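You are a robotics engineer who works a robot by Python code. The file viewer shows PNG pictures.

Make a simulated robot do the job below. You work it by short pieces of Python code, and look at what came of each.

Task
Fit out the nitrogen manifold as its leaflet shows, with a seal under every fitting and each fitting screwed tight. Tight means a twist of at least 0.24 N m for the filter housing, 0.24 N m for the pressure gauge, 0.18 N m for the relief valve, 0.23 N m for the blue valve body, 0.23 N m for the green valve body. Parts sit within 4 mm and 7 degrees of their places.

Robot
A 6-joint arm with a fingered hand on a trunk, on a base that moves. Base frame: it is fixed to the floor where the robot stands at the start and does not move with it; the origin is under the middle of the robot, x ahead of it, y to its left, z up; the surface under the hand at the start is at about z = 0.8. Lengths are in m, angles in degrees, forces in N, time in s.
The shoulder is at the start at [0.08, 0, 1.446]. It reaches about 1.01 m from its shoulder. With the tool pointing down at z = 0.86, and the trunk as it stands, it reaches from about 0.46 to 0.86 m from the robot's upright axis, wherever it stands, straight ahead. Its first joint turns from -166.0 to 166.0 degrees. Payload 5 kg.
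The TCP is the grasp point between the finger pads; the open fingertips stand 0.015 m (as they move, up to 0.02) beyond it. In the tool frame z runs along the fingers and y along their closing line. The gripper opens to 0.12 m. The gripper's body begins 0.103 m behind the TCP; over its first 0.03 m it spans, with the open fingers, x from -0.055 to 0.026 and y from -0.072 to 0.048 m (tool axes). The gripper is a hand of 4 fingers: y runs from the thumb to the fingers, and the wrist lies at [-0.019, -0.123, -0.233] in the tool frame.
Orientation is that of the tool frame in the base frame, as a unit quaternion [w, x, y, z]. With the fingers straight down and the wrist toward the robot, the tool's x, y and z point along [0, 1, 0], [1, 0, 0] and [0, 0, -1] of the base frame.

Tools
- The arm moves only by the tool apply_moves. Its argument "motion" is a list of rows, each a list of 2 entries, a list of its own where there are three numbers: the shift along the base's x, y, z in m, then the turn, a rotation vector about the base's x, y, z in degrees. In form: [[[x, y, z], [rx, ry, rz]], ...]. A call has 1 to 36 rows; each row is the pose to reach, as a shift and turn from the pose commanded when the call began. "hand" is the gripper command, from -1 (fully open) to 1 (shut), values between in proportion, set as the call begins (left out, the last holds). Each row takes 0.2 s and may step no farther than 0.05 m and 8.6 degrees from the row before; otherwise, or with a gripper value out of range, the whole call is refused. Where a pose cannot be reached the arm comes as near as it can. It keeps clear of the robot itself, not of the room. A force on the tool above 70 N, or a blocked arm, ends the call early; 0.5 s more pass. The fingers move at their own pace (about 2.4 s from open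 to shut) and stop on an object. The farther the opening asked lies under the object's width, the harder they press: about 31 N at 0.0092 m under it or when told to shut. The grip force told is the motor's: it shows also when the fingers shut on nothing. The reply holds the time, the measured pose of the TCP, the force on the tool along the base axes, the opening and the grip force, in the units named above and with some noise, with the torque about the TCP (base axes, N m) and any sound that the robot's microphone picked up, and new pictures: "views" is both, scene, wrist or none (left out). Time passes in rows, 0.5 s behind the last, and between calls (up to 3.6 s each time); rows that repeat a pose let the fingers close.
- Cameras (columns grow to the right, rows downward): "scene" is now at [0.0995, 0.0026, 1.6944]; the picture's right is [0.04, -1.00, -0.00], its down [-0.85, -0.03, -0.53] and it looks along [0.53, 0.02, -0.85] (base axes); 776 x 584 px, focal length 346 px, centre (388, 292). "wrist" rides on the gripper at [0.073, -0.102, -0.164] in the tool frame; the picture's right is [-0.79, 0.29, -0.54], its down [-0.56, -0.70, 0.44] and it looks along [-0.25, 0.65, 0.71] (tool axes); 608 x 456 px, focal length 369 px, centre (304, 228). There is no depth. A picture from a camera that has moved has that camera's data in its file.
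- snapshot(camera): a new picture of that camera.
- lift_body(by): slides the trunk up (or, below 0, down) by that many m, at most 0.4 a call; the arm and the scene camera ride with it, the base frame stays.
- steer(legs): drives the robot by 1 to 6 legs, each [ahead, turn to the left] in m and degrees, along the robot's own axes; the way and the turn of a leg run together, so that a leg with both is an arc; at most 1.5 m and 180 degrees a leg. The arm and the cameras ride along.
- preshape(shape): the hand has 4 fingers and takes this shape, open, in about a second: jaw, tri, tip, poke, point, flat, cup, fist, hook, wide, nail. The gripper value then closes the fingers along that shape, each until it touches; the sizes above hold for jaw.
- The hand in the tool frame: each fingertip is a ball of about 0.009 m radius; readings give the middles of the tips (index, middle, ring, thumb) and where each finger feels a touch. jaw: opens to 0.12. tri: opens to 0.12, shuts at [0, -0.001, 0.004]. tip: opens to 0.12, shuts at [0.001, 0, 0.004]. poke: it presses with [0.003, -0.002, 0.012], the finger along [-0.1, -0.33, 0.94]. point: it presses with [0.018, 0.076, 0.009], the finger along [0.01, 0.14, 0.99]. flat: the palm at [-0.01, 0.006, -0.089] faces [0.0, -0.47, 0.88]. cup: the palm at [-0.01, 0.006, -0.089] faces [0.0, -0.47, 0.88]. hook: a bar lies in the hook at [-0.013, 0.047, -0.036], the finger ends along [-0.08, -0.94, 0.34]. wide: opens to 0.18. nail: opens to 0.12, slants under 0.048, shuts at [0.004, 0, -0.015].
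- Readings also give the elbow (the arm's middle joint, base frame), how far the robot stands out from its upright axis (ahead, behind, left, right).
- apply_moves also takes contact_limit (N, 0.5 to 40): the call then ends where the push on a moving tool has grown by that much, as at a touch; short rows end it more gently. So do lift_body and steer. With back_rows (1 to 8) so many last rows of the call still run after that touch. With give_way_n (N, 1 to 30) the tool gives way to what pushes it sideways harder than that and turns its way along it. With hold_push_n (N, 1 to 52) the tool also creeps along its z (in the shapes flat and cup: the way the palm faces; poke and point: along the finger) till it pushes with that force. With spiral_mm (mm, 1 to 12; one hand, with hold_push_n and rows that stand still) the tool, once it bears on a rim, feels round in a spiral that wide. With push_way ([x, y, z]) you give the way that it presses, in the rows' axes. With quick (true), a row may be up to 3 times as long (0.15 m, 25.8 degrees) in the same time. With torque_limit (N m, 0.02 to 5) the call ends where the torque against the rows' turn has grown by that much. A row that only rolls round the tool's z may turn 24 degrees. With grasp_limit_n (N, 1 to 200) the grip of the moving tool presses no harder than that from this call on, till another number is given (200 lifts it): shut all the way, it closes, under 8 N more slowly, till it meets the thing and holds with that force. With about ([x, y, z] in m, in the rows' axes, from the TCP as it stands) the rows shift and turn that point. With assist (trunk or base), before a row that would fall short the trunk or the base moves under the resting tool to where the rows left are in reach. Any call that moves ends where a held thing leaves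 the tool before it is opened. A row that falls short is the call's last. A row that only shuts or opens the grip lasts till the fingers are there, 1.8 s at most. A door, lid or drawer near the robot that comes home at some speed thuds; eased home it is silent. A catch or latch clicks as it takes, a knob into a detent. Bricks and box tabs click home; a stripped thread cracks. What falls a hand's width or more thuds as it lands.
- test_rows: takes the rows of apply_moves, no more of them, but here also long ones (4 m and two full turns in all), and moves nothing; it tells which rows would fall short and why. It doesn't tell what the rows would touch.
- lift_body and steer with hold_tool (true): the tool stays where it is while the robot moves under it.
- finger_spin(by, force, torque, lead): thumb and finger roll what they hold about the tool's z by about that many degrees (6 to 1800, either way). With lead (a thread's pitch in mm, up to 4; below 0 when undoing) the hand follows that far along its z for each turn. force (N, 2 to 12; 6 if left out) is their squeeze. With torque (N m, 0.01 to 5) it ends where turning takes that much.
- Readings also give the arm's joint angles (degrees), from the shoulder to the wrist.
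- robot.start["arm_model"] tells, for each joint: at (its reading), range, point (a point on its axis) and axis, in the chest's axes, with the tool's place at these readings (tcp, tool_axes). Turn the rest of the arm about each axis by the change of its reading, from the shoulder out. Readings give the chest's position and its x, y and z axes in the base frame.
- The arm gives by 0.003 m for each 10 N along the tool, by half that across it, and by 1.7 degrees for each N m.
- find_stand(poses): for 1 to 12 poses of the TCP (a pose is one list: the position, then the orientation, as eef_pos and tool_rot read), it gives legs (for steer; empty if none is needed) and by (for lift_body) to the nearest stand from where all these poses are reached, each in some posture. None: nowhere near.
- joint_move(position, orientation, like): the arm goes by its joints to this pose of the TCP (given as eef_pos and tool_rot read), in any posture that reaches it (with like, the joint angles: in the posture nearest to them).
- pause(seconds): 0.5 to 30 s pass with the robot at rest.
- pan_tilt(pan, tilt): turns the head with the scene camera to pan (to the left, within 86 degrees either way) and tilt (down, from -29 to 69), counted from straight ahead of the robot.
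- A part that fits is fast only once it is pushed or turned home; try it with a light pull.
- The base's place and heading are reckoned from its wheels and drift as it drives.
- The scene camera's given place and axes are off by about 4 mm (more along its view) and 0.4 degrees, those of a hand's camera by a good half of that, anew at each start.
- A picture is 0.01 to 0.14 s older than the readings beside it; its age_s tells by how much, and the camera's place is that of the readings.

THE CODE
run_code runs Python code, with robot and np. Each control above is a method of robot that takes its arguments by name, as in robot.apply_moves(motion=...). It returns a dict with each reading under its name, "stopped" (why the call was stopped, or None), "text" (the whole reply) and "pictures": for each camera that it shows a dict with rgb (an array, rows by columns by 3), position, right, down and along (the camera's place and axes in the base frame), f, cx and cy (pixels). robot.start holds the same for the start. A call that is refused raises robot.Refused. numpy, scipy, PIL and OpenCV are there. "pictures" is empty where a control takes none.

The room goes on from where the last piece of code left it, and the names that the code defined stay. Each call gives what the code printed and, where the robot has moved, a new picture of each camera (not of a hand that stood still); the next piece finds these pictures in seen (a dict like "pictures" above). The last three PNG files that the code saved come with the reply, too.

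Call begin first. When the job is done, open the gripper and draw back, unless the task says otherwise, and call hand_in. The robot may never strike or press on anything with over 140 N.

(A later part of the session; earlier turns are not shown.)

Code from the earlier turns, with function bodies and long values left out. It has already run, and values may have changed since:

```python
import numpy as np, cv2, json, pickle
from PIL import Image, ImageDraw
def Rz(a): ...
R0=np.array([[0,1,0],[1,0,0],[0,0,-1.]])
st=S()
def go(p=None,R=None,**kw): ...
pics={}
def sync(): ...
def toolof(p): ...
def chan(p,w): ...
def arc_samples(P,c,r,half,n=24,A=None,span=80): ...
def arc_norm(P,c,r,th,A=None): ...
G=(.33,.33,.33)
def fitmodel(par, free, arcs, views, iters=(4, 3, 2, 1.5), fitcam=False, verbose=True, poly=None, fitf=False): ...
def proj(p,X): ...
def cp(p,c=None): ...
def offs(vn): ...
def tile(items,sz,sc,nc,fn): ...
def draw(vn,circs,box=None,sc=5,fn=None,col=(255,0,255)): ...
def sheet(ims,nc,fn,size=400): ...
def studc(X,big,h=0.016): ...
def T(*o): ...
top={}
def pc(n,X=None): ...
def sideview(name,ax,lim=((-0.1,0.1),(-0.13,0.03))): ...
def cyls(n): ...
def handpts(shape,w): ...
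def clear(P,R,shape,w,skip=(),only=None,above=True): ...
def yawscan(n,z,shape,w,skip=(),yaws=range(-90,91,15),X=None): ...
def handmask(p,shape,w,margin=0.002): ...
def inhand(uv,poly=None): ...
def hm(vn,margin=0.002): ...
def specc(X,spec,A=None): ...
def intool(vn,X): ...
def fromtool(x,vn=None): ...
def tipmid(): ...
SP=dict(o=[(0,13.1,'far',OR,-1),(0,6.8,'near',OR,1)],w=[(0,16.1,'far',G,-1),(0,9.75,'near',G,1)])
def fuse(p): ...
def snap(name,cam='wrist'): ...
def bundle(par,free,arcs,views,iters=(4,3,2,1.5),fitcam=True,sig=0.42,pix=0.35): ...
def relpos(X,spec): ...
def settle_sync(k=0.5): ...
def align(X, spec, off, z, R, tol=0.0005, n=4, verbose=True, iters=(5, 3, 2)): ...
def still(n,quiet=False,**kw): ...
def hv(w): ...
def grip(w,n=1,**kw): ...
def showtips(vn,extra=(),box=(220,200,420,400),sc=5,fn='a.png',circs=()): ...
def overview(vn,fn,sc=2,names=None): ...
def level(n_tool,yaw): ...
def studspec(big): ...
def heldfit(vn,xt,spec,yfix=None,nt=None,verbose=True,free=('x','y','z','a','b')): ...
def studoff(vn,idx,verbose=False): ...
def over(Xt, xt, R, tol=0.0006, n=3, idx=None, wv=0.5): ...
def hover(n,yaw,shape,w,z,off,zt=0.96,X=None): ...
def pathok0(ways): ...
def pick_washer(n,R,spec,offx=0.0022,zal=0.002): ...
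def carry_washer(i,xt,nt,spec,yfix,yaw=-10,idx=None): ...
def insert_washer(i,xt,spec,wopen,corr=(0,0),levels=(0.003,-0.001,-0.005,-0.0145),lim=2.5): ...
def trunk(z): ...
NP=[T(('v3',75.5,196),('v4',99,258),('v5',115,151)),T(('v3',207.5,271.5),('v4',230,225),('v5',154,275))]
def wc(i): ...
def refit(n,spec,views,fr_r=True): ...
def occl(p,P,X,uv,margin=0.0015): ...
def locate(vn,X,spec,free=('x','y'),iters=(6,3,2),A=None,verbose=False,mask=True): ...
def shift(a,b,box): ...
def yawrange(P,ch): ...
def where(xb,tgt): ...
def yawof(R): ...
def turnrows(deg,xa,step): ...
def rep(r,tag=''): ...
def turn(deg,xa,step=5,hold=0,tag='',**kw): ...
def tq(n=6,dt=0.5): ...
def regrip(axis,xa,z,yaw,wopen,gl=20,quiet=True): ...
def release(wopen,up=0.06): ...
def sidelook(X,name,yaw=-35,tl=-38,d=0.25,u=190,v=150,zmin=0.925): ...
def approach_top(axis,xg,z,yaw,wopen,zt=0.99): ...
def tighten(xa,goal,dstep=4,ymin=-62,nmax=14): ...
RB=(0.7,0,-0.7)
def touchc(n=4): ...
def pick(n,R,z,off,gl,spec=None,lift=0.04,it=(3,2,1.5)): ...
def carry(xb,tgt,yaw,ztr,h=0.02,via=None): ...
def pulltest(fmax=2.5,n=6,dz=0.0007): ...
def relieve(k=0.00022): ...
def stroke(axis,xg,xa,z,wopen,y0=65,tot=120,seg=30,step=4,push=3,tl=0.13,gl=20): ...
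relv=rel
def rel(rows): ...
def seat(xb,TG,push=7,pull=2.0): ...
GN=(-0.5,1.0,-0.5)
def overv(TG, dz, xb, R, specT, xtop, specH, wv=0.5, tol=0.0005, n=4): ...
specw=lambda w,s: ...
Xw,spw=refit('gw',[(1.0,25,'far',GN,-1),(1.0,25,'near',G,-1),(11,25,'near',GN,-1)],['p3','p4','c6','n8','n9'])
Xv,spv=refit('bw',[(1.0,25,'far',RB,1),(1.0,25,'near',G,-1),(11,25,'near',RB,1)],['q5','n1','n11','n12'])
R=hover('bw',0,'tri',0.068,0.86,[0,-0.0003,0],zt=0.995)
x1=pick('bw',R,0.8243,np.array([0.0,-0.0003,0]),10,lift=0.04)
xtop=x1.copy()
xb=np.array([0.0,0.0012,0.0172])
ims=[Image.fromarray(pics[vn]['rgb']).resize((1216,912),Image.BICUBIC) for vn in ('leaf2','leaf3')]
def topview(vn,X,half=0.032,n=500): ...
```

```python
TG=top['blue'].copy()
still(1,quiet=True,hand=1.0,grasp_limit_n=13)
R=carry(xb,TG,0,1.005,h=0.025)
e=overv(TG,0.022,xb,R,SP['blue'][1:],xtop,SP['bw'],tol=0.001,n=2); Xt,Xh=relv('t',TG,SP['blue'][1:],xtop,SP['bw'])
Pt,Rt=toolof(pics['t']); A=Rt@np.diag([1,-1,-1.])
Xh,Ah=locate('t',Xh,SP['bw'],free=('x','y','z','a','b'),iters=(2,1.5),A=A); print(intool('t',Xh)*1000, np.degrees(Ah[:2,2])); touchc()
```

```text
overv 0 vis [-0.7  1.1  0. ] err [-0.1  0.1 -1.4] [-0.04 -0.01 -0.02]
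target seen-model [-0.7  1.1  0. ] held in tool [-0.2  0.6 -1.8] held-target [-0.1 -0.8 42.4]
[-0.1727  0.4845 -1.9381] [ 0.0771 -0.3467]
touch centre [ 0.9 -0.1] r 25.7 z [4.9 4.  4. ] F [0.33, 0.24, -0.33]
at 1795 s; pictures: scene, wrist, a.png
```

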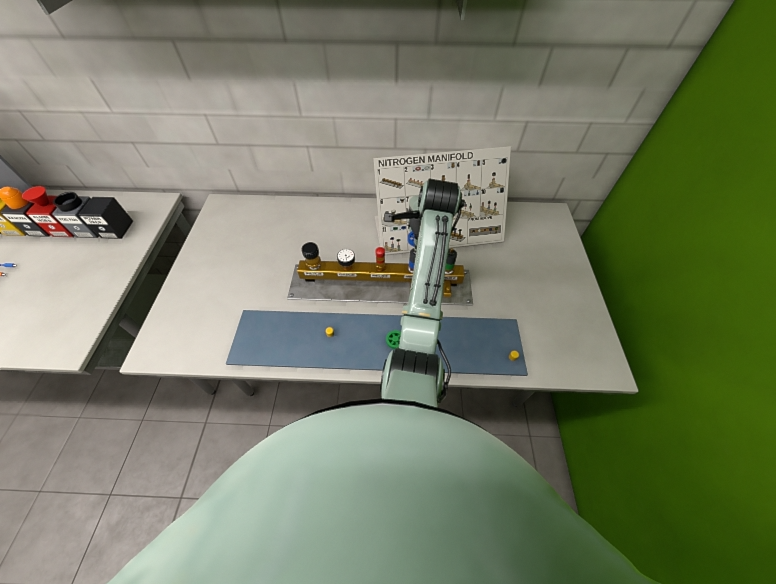

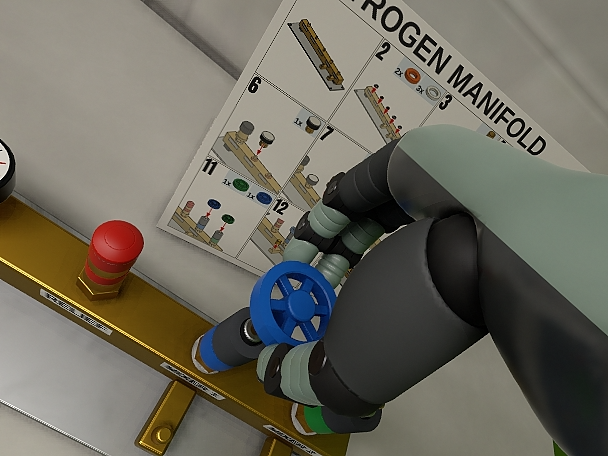

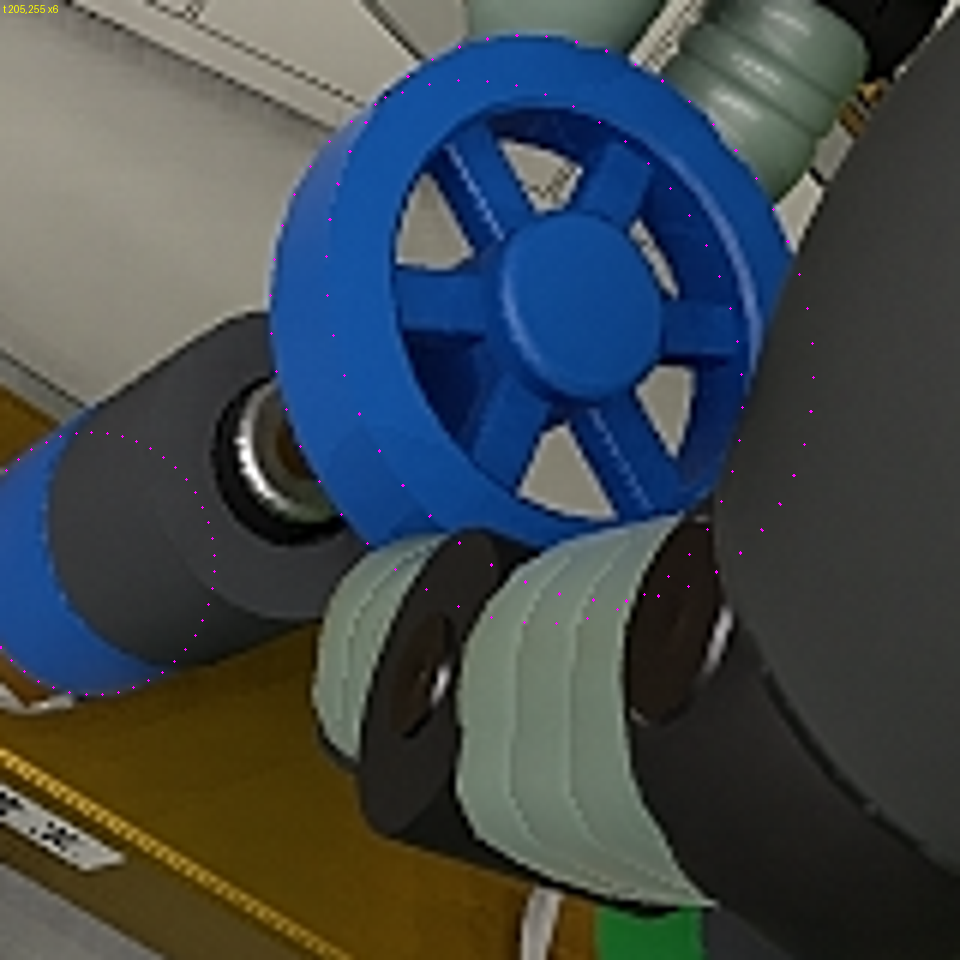

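```python
xb=np.array([0.0001,0.0004,0.0172]); xtop=np.array([-0.0002,0.0006,-0.0018])
go(st.p+[0,0,-0.019],step=0.005,hold=2,quiet=True)
e=overv(TG,0.003,xb,R,SP['blue'][1:],xtop,SP['bw'],tol=0.0006,n=5)
r=go(st.p+[0,0,-0.019],step=0.001,contact_limit=4,hold=1,quiet=True); rep(r,'down'); where(xb,TG); relv('t',TG,SP['blue'][1:],xtop,SP['bw'])
```

```text
overv 0 vis [-0.1  0.1  0. ] err [ 0.5  0.2 -1.3] [ 0.    0.   -0.12]
down t1800.7 p [756.9 -83.3 958.2] yaw 0.1 tilt [0.1 0.1] F [0.6, -0.7, 0.3] T [0.02, 0.02, 0.0] op 0.0435 ff 13.2
bottom-stud top mm [ -0.7   0.1 -13.6] yaw 0.1
target seen-model [-0.2  0.7  0. ] held in tool [ 0.1  0.7 -1.8] held-target [-0.2 -0.6  5.4]
at 1801 s; pictures: scene, wrist, a.png
```

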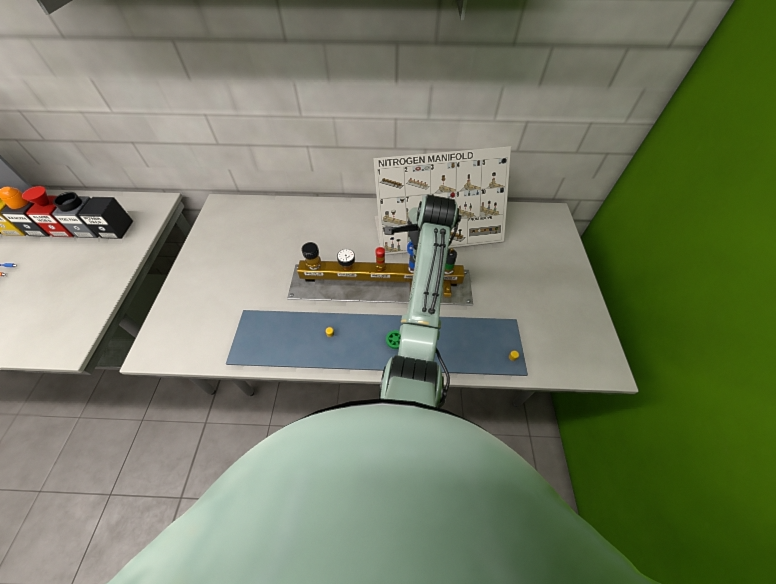

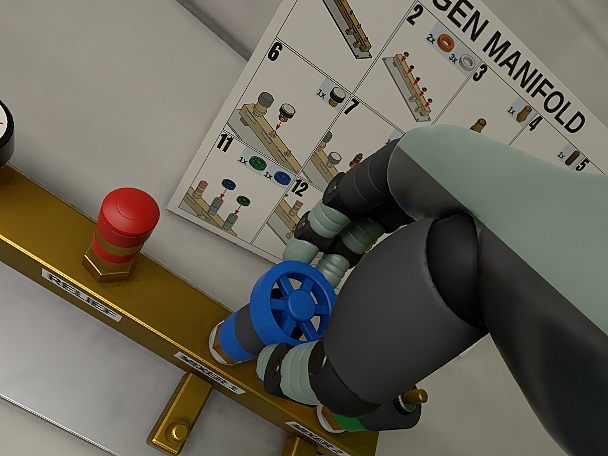

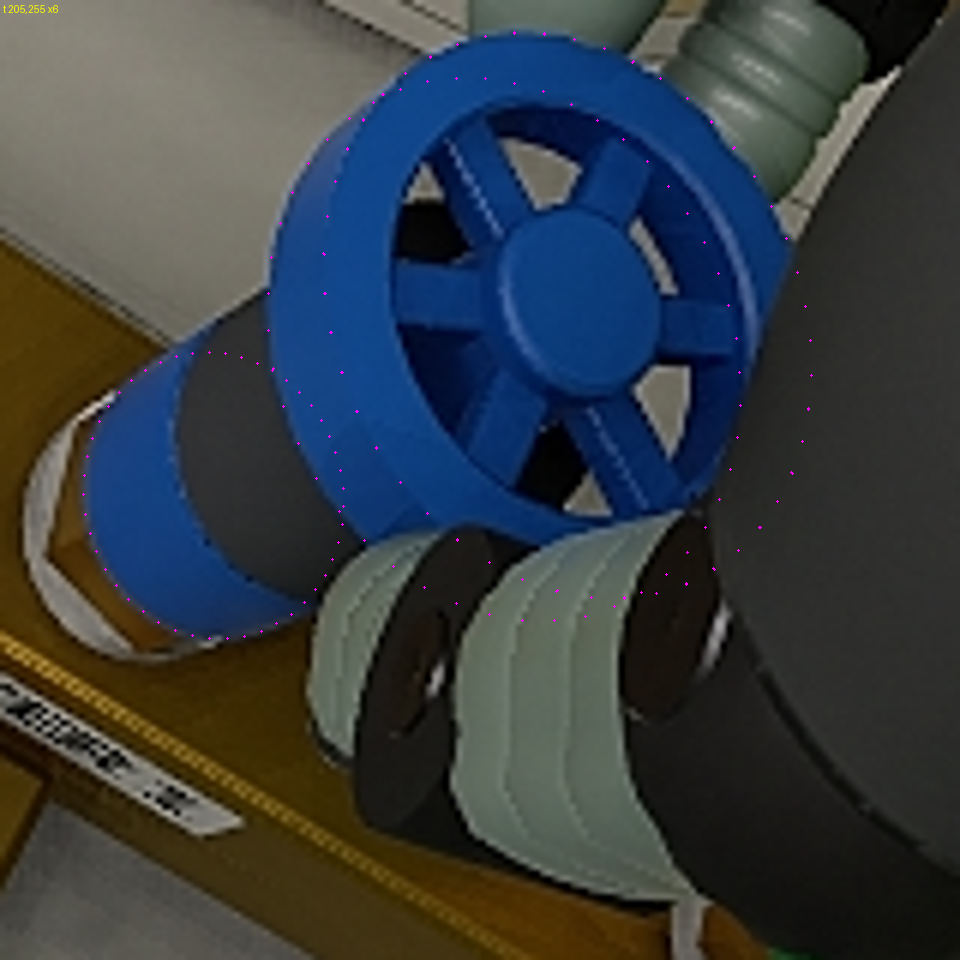

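```python
r=go(st.p+[0,0,-0.006],step=0.0006,contact_limit=6,hold=1,quiet=True); rep(r,'down'); where(xb,TG)
r=still(6,quiet=True,hold_push_n=6); rep(r,'push'); where(xb,TG); relv('t',TG,SP['blue'][1:],xtop,SP['bw'])
```

```text
t=1802.5 p [ 0.7573 -0.0831  0.9582] dR [ 0.1 -0.1  0.1] F [0.3, 0.8, 1.7] T [0.03, 0.01, 0.0] open 0.0439 ff 13.8 stop: stopped in row 6: the force on the tool changed by as much as was asked; the commanded pose now lies on the row's line, as far along as the tool got
   | touch: [[0.0099, 0.0245, 0.0038], [-0.0084, 0.0244, 0.0044], -, [0.0011, -0.0246, 0.004]]
   | joints allow a turn about the tool's z of: [110.0, -80.0]
   | heard: snap
   | stopped in row 6: the force on the tool changed by as much as was asked; the commanded pose now lies on the row's line, as far along as the tool got
down t1802.5 p [757.3 -83.1 958.2] yaw 0.1 tilt [0.1 0.1] F [0.3, 0.8, 1.7] T [0.03, 0.01, 0.0] op 0.0439 ff 13.8 heard: snap stopped in row 6: the force on the tool changed by as much as was asked; the commanded pose now lies on the row's line, as far along as the tool got
bottom-stud top mm [ -0.3   0.4 -13.6] yaw 0.1
push t1803.8 p [757.1 -83.1 957.8] yaw 0.1 tilt [0.2 0. ] F [2.53, 0.13, 4.36] T [-0.02, 0.02, 0.03] op 0.0436 ff 13.4
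bottom-stud top mm [ -0.1   1.  -13.4] yaw 0.0
target seen-model [0.4 1.3 0. ] held in tool [ 0.   1.4 -1.8] held-target [ 0.3 -0.5  5.6]
at 1804 s; pictures: scene, wrist, a.png
```

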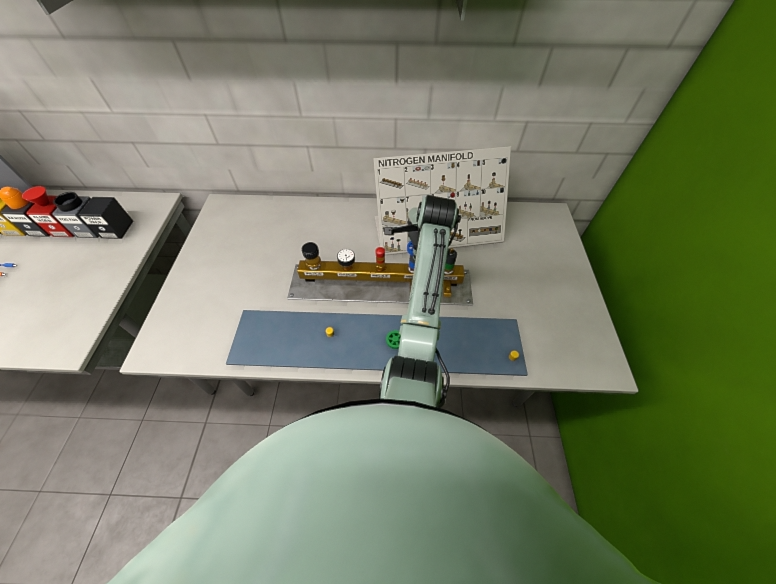

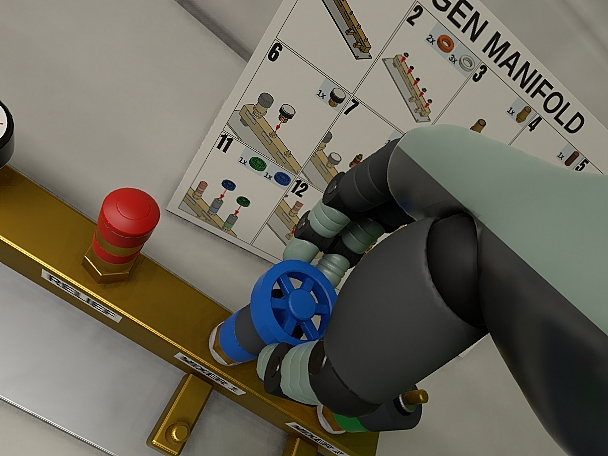

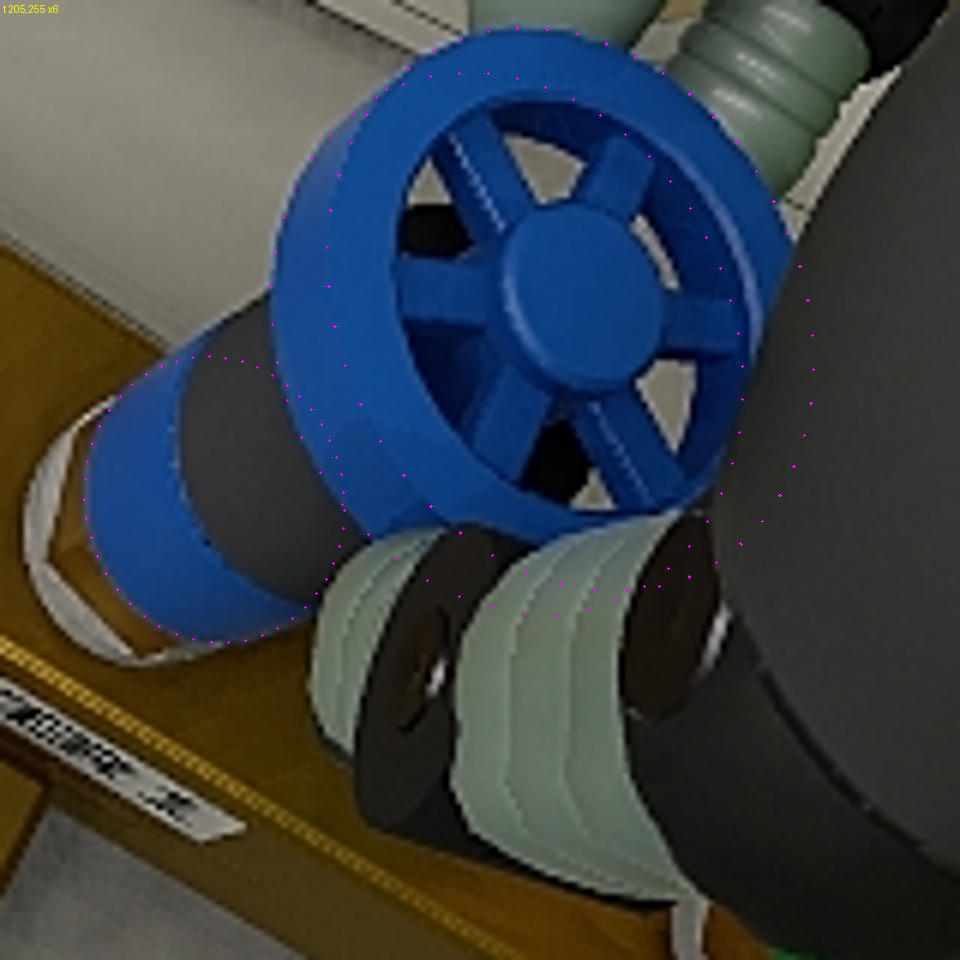

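```python
ok=pulltest(1.8,n=12); print('holds',ok); e=where(xb,TG)
r=still(10,quiet=True,hold_push_n=5); rep(r,'push'); where(xb,TG)
assert ok
release(0.07,up=0.045); still(1,quiet=True); snap('b5')
top['bw']=np.array([TG[0],TG[1],0.960]); print(locate('b5',top['bw'],SP['bw'],iters=(3,2,1.5)))
draw('b5',specc(top['bw'],SP['bw']),box=(170,260,330,420),sc=5,fn='c.png')
R=hover('gw',0,'tri',0.068,0.86,[0,-0.0003,0],zt=1.0)
pics['n15']=pics['t']
x1=pick('gw',R,0.8243,np.array([0.0,0.0005,0]),13,lift=0.04); print(x1, st.p)
```

```text
pull t1804.7 p [757.1 -83.1 957.8] yaw 0.1 tilt [0.2 0. ] F [2.45, -0.18, 5.72] T [0.04, 0.01, 0.02] op 0.0436 ff 13.4
pull t1805.6 p [757.1 -83.1 957.9] yaw 0.1 tilt [0.2 0. ] F [2.47, 0.08, 4.0] T [0.0, -0.02, 0.02] op 0.0436 ff 13.1
pull t1806.5 p [757.  -83.1 957.9] yaw 0.1 tilt [0.2 0. ] F [2.8, 0.45, 4.33] T [0.01, 0.0, 0.03] op 0.0436 ff 12.8
pull t1807.4 p [757.  -83.1 958.1] yaw 0.1 tilt [0.2 0. ] F [2.68, 0.48, 2.42] T [0.0, 0.0, 0.0] op 0.0437 ff 12.2
pull t1808.3 p [757.  -83.1 958.1] yaw 0.1 tilt [0.2 0. ] F [3.19, 0.28, 2.6] T [-0.01, -0.03, -0.02] op 0.0437 ff 12.9
pull t1809.2 p [756.9 -83.1 958.2] yaw 0.1 tilt [ 0.1 -0.1] F [3.14, 0.17, 0.91] T [0.0, 0.05, 0.0] op 0.0437 ff 12.7
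pull t1810.1 p [756.6 -83.2 958.2] yaw 0.2 tilt [ 0.1 -0.1] F [3.02, -0.43, -0.71] T [-0.05, -0.07, 0.04] op 0.0443 ff 13.7
pull t1811.0 p [756.7 -83.2 958.5] yaw 0.1 tilt [ 0.1 -0.1] F [2.42, 0.02, -2.74] T [0.02, -0.06, 0.01] op 0.0443 ff 12.7
holds True
bottom-stud top mm [ -0.6   0.5 -13.4] yaw 0.1
push t1813.2 p [756.8 -83.2 957.7] yaw 0.1 tilt [0.2 0.1] F [2.04, 0.14, 4.33] T [0.0, -0.05, -0.06] op 0.045 ff 13.2
bottom-stud top mm [ -0.5  -0.1 -14. ] yaw 0.0
[ 0.7583 -0.0836  0.96  ]
t=1822.6 p [ 0.5432 -0.0269  0.8565] dR [0.1 0.2 0. ] F [0.5, -0.1, -0.5] T [0.0, 0.02, -0.03] open 0.0683 ff 0.1 stop: None
   | mean force: [0.11, -0.03, -0.19]
   | joints allow a turn about the tool's z of: [100.0, -100.0]
  align 0 seen-model [ 0.5 -1.2  0. ] err [0.6 0.7 3.7] [ 0.01 -0.13  0.08]
  align 1 seen-model [ 0.1 -0.3  0. ] err [ 0.1 -0.1  0.5] [-0.1  -0.16  0.1 ]
  align 0 seen-model [0.2 1.1 0. ] err [-0.8  0.2  1.5] [-0.11 -0.01 -0.06]
  align 1 seen-model [ 0.7 -0.8  0. ] err [0.2 0.2 0.6] [-0.04 -0.15  0.01]
grip t1828.6 p [543.5 -25.2 823.5] yaw 0.0 tilt [-0.2  0.1] F [0.11, 0.11, -0.19] T [-0.02, 0.0, 0.02] op 0.0433 ff 12.9
lift t1830.1 p [542.5 -25.1 862.6] yaw 0.0 tilt [-0.2  0.1] F [-0.22, -0.28, -0.55] T [-0.01, 0.04, -0.01] op 0.0433 ff 13.1
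g0 top in tool [ 0.2  0.7 -2.9]
g top in tool [ 0.2 -0.3 -2.9]
t top in tool [ 0.2 -0.4 -2.9]
touch centre [ 0.9 -0.4] r 25.5 z [4.7 3.8 3. ] F [-0.37, -0.31, -0.61]
[ 0.0002 -0.0004 -0.0029] [ 0.5431 -0.0243  0.8667]
at 1832 s; pictures: scene, wrist, c.png, a.png, b.png
```

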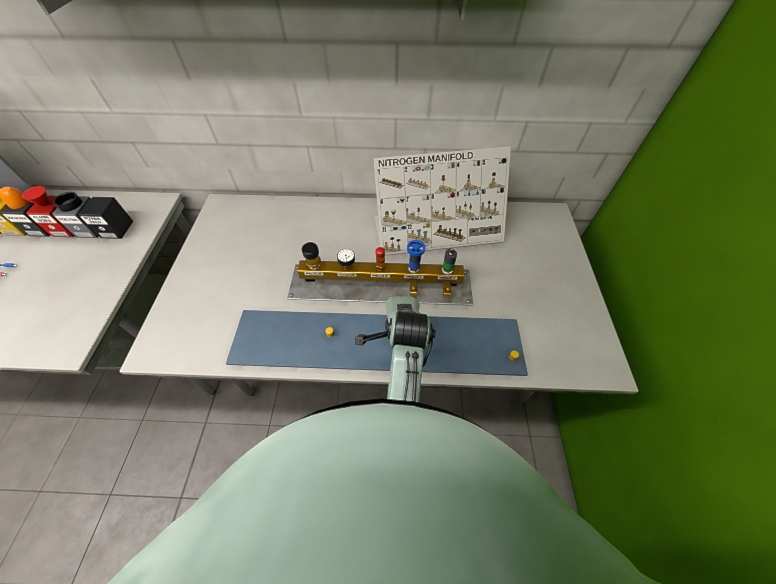

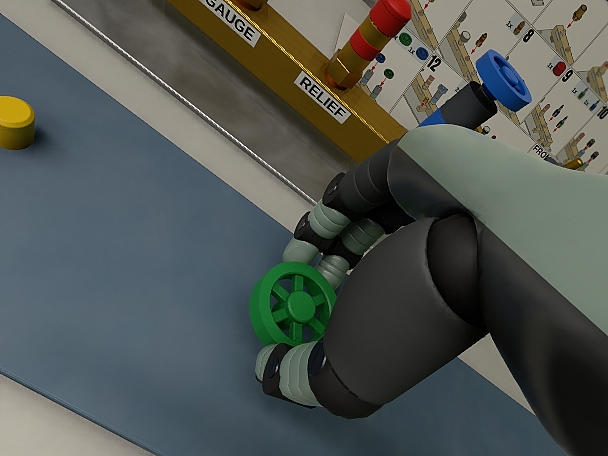

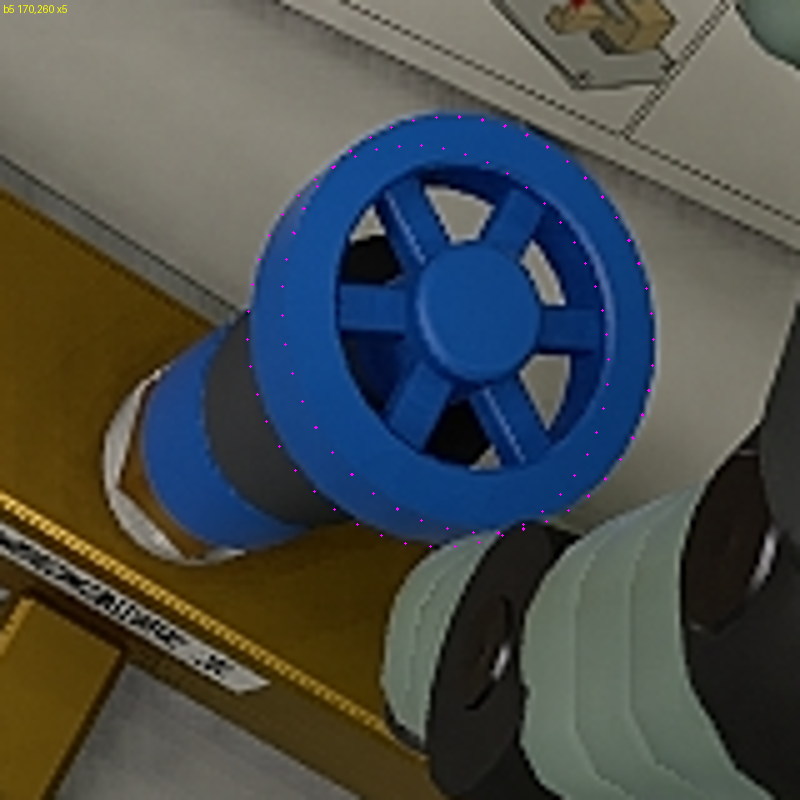

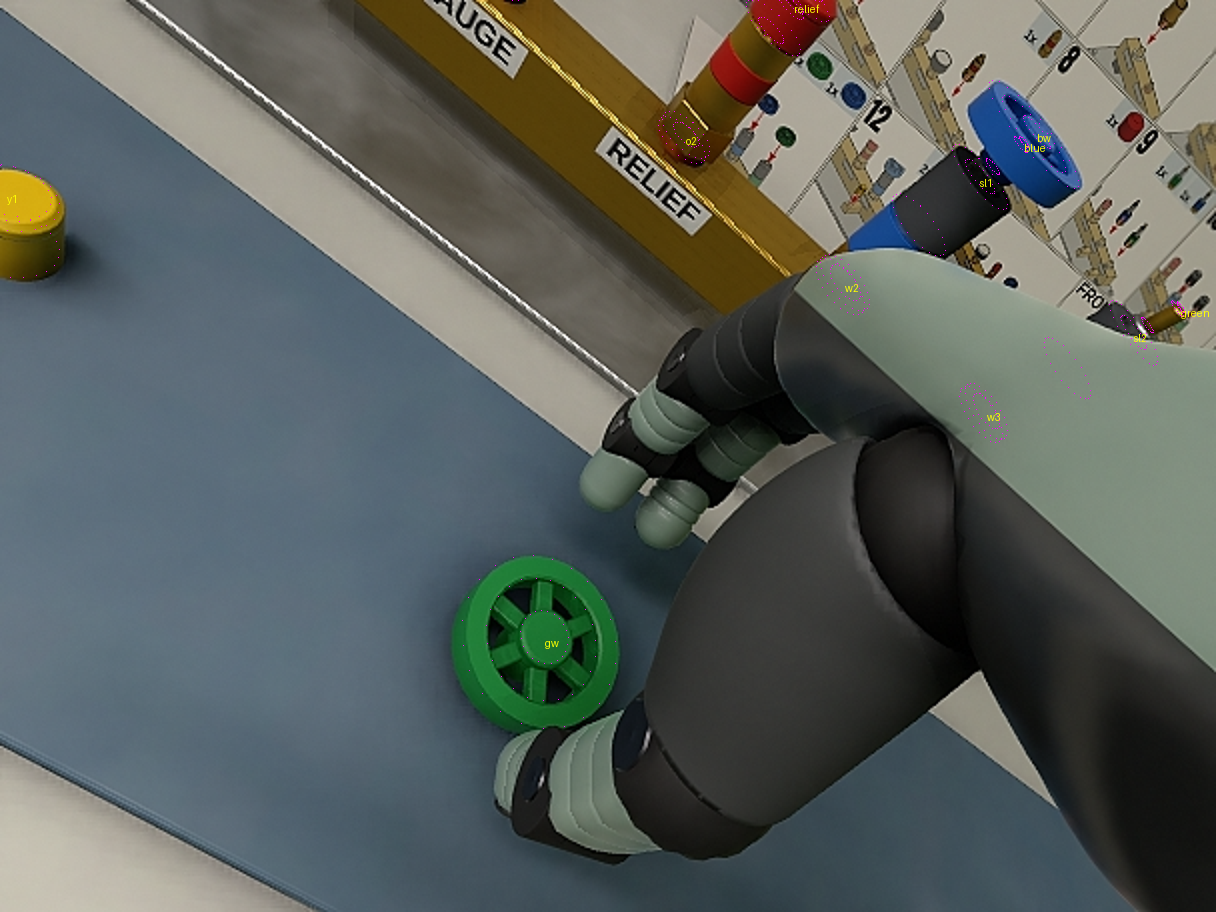

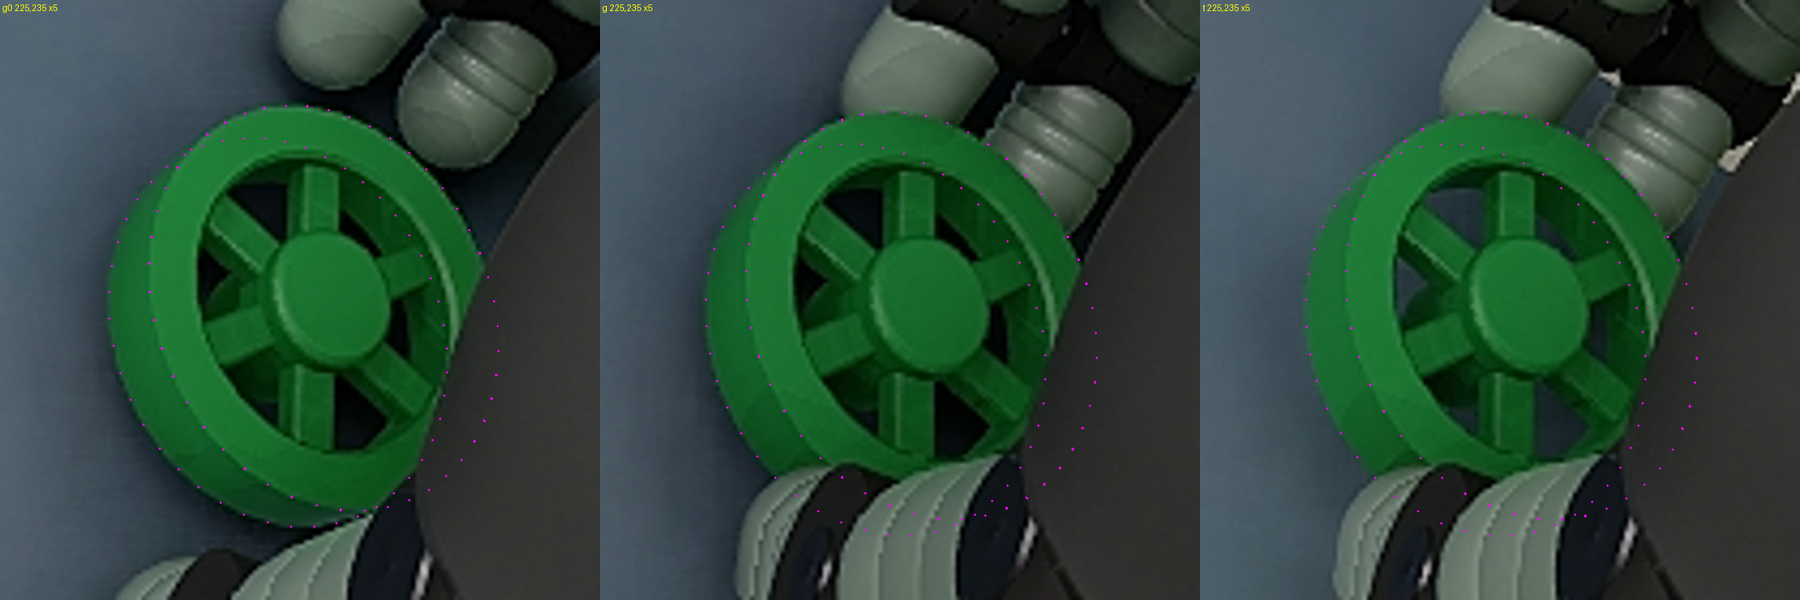

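```python
xtop=x1.copy(); xb=np.array([0.0004,-0.0004,0.0161]); TG=top['green'].copy()
print(clear(np.array([TG[0],TG[1],0.957]),Rz(-15)@R0,'tri',0.07,only=['bw','blue','sl1'],above=False))
R=carry(xb,TG,-15,1.005,h=0.025)
e=overv(TG,0.022,xb,R,SP['green'][1:],xtop,SP['gw'],tol=0.001,n=2); Xt,Xh=relv('t',TG,SP['green'][1:],xtop,SP['gw'])
xtop=intool('t',Xh); xb=np.array([xtop[0]+0.0002,xtop[1]-0.0001,0.0161])
go(st.p+[0,0,-0.019],step=0.005,hold=2,quiet=True)
e=overv(TG,0.003,xb,R,SP['green'][1:],xtop,SP['gw'],tol=0.0006,n=5)
r=go(st.p+[0,0,-0.022],step=0.001,contact_limit=4,hold=1,quiet=True); rep(r,'down'); where(xb,TG); relv('t',TG,SP['green'][1:],xtop,SP['gw'])
```

```text
(np.float64(0.06417025174321125), 'bw')
  overv 0 vis [-0.3  0.2  0. ] err [ 0.7 -0.5  1.1] [-0.07 -0.44  0.21]
target seen-model [-0.3  0.2  0. ] held in tool [ 0.3 -0.7 -2.9] held-target [-0.7  0.3 39.9]
  overv 0 vis [0.1 0.3 0. ] err [ 0.6 -0.  -0.1] [-0.   -0.43  0.15]
t=1842.4 p [ 0.7537 -0.1828  0.9578] dR [  0.    0.5 -15. ] F [0.1, -0.2, 2.1] T [0.0, -0.04, -0.02] open 0.0437 ff 13.0 stop: stopped in row 20: the force on the tool changed by as much as was asked; the commanded pose now lies on the row's line, as far along as the tool got
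   | touch: [[0.0085, 0.0247, 0.0044], [-0.0081, 0.023, 0.0038], -, [0.0008, -0.0257, 0.0027]]
   | joints allow a turn about the tool's z of: [90.0, -80.0]
   | heard: snap
   | stopped in row 20: the force on the tool changed by as much as was asked; the commanded pose now lies on the row's line, as far along as the tool got
down t1842.4 p [ 753.7 -182.8  957.8] yaw -15.0 tilt [-0.5  0.1] F [0.1, -0.2, 2.1] T [0.0, -0.04, -0.02] op 0.0437 ff 13.0 heard: snap stopped in row 20: the force on the tool changed by as much as was asked; the commanded pose now lies on the row's line, as far along as the tool got
bottom-stud top mm [ -0.2   0.2 -13. ] yaw -15.1
target seen-model [ 0.4 -0.2  0. ] held in tool [ 0.  -0.3 -2.9] held-target [-0.1 -0.2  6. ]
at 1842 s; pictures: scene, wrist, a.png
```

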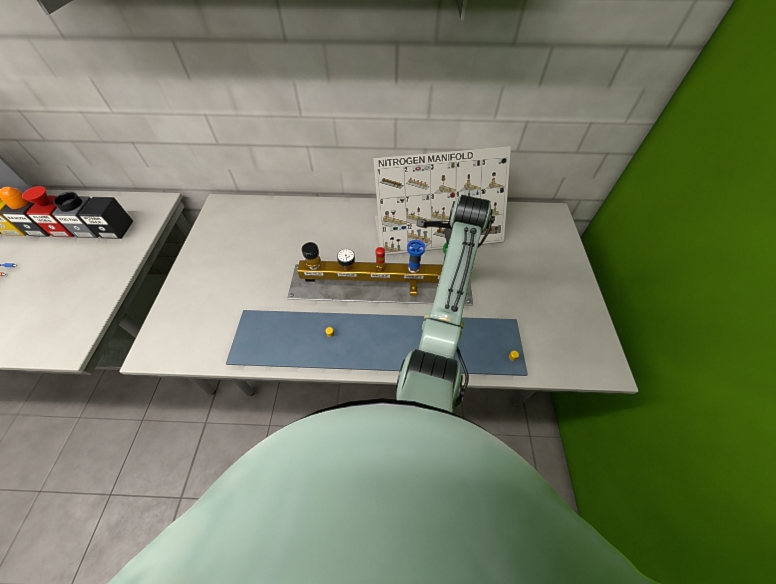

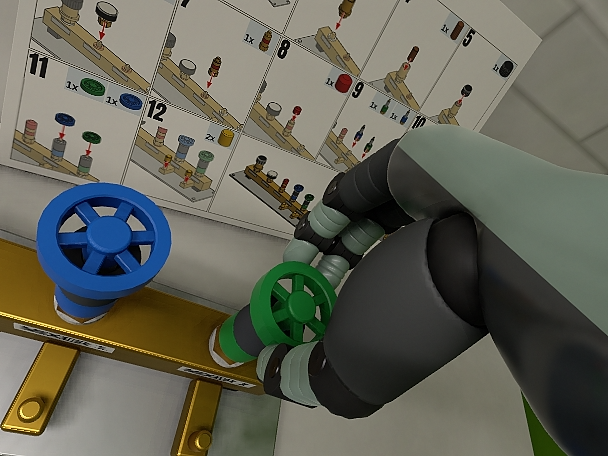

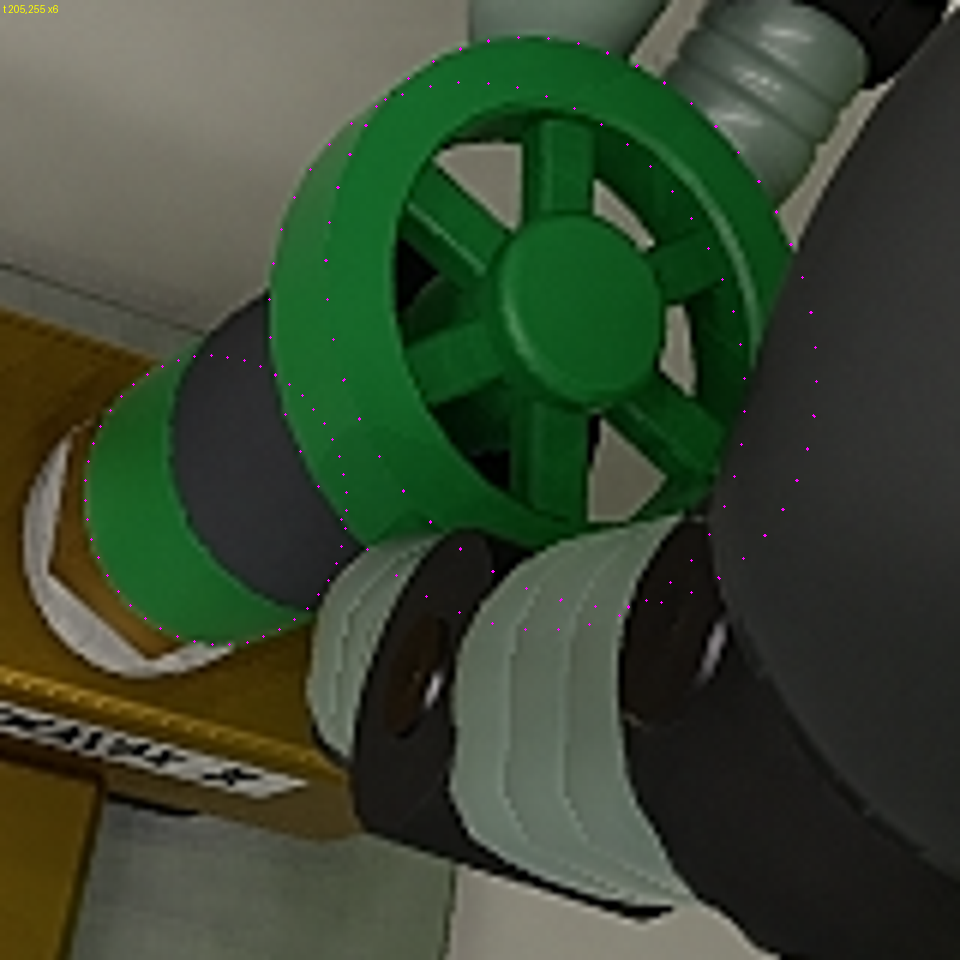

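```python
pics['n16']=pics['t']
r=still(6,quiet=True,hold_push_n=6); rep(r,'push'); where(xb,TG)
ok=pulltest(1.8,n=12); print('holds',ok); e=where(xb,TG)
r=still(10,quiet=True,hold_push_n=5); rep(r,'push'); where(xb,TG)
assert ok
release(0.07,up=0.045); still(1,quiet=True); snap('b6')
top['gw']=np.array([TG[0],TG[1],0.960]); print(locate('b6',top['gw'],SP['gw'],iters=(3,2,1.5)))
print(NP)
NPs=[np.array(NP[0]),np.array(NP[1])] if not isinstance(NP,dict) else [np.array(v) for v in NP.values()]
spn=[(0,4.2,'all',G,1),(1.5,5.8,'far',G,1),(14,5.8,'near',G,1)]
ims=[]
for X,vs in ((NPs[0],('n0','n2','n5','n10','n13','n14','n16','b4')),(NPs[1],('n0','n5','n6','n11','n13','n7','b4','n12'))):
    for vn in vs:
        u,v=proj(cp(pics[vn]),X-[0,0,0.006]); ims.append(draw(vn,specc(X,spn),box=(int(u-25),int(v-25),int(u+25),int(v+25)),sc=9))
sheet(ims,4,'a.png',450)
```

```text
push t1843.7 p [ 753.8 -182.8  957.4] yaw -15.1 tilt [-0.3  0. ] F [-0.5, 0.24, 4.29] T [0.0, -0.02, 0.02] op 0.0437 ff 12.8
bottom-stud top mm [ -0.6   0.5 -13.4] yaw -15.1
pull t1844.6 p [ 753.8 -182.8  957.4] yaw -15.1 tilt [-0.3  0. ] F [-0.48, 0.17, 5.46] T [0.0, 0.0, 0.02] op 0.0434 ff 12.8
pull t1845.5 p [ 753.8 -182.9  957.5] yaw -15.1 tilt [-0.3  0. ] F [-0.07, -1.22, 4.17] T [-0.03, 0.0, 0.03] op 0.0434 ff 12.9
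pull t1846.4 p [ 753.7 -182.8  957.6] yaw -15.1 tilt [-0.3  0. ] F [-0.01, -2.42, 2.53] T [0.02, -0.03, 0.03] op 0.0434 ff 13.2
pull t1847.3 p [ 753.7 -182.7  957.6] yaw -15.1 tilt [-0.3  0. ] F [0.28, -2.5, 2.69] T [-0.02, -0.03, 0.03] op 0.0434 ff 12.9
pull t1848.2 p [ 753.7 -182.7  957.7] yaw -15.0 tilt [-0.3 -0.1] F [0.35, -2.45, 0.95] T [-0.03, 0.01, 0.02] op 0.0434 ff 13.3
pull t1849.1 p [ 753.7 -182.7  957.7] yaw -15.0 tilt [-0.3 -0.1] F [0.11, -2.39, 0.65] T [-0.05, -0.02, 0.04] op 0.0434 ff 13.0
pull t1850.0 p [ 753.7 -182.7  957.9] yaw -15.0 tilt [-0.3 -0.1] F [0.29, -2.82, -0.79] T [-0.04, -0.02, 0.04] op 0.0432 ff 12.7
pull t1850.9 p [ 753.7 -182.7  957.9] yaw -15.0 tilt [-0.3 -0.1] F [0.64, -2.85, -0.37] T [-0.02, -0.03, 0.04] op 0.0432 ff 12.7
pull t1851.8 p [ 753.8 -182.9  958. ] yaw -15.0 tilt [-0.3 -0.1] F [0.15, -1.44, -1.4] T [-0.04, -0.01, 0.04] op 0.0432 ff 12.6
pull t1852.7 p [ 753.8 -182.9  958.2] yaw -15.0 tilt [-0.5 -0.1] F [-0.7, -0.13, -3.53] T [-0.05, -0.04, 0.0] op 0.0431 ff 13.2
holds True
bottom-stud top mm [ -0.2   0.3 -12.7] yaw -15.1
push t1854.9 p [ 754.1 -183.   957.3] yaw -15.1 tilt [-0.3 -0. ] F [-1.75, 0.61, 4.15] T [-0.01, 0.0, 0.05] op 0.0434 ff 12.9
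bottom-stud top mm [  0.1   0.4 -14. ] yaw -15.1
[ 0.7533 -0.1827  0.96  ]
[array([ 0.6953, -0.0794,  0.8554]), array([ 0.6916, -0.1797,  0.854 ])]
at 1860 s; pictures: scene, wrist, a.png
```

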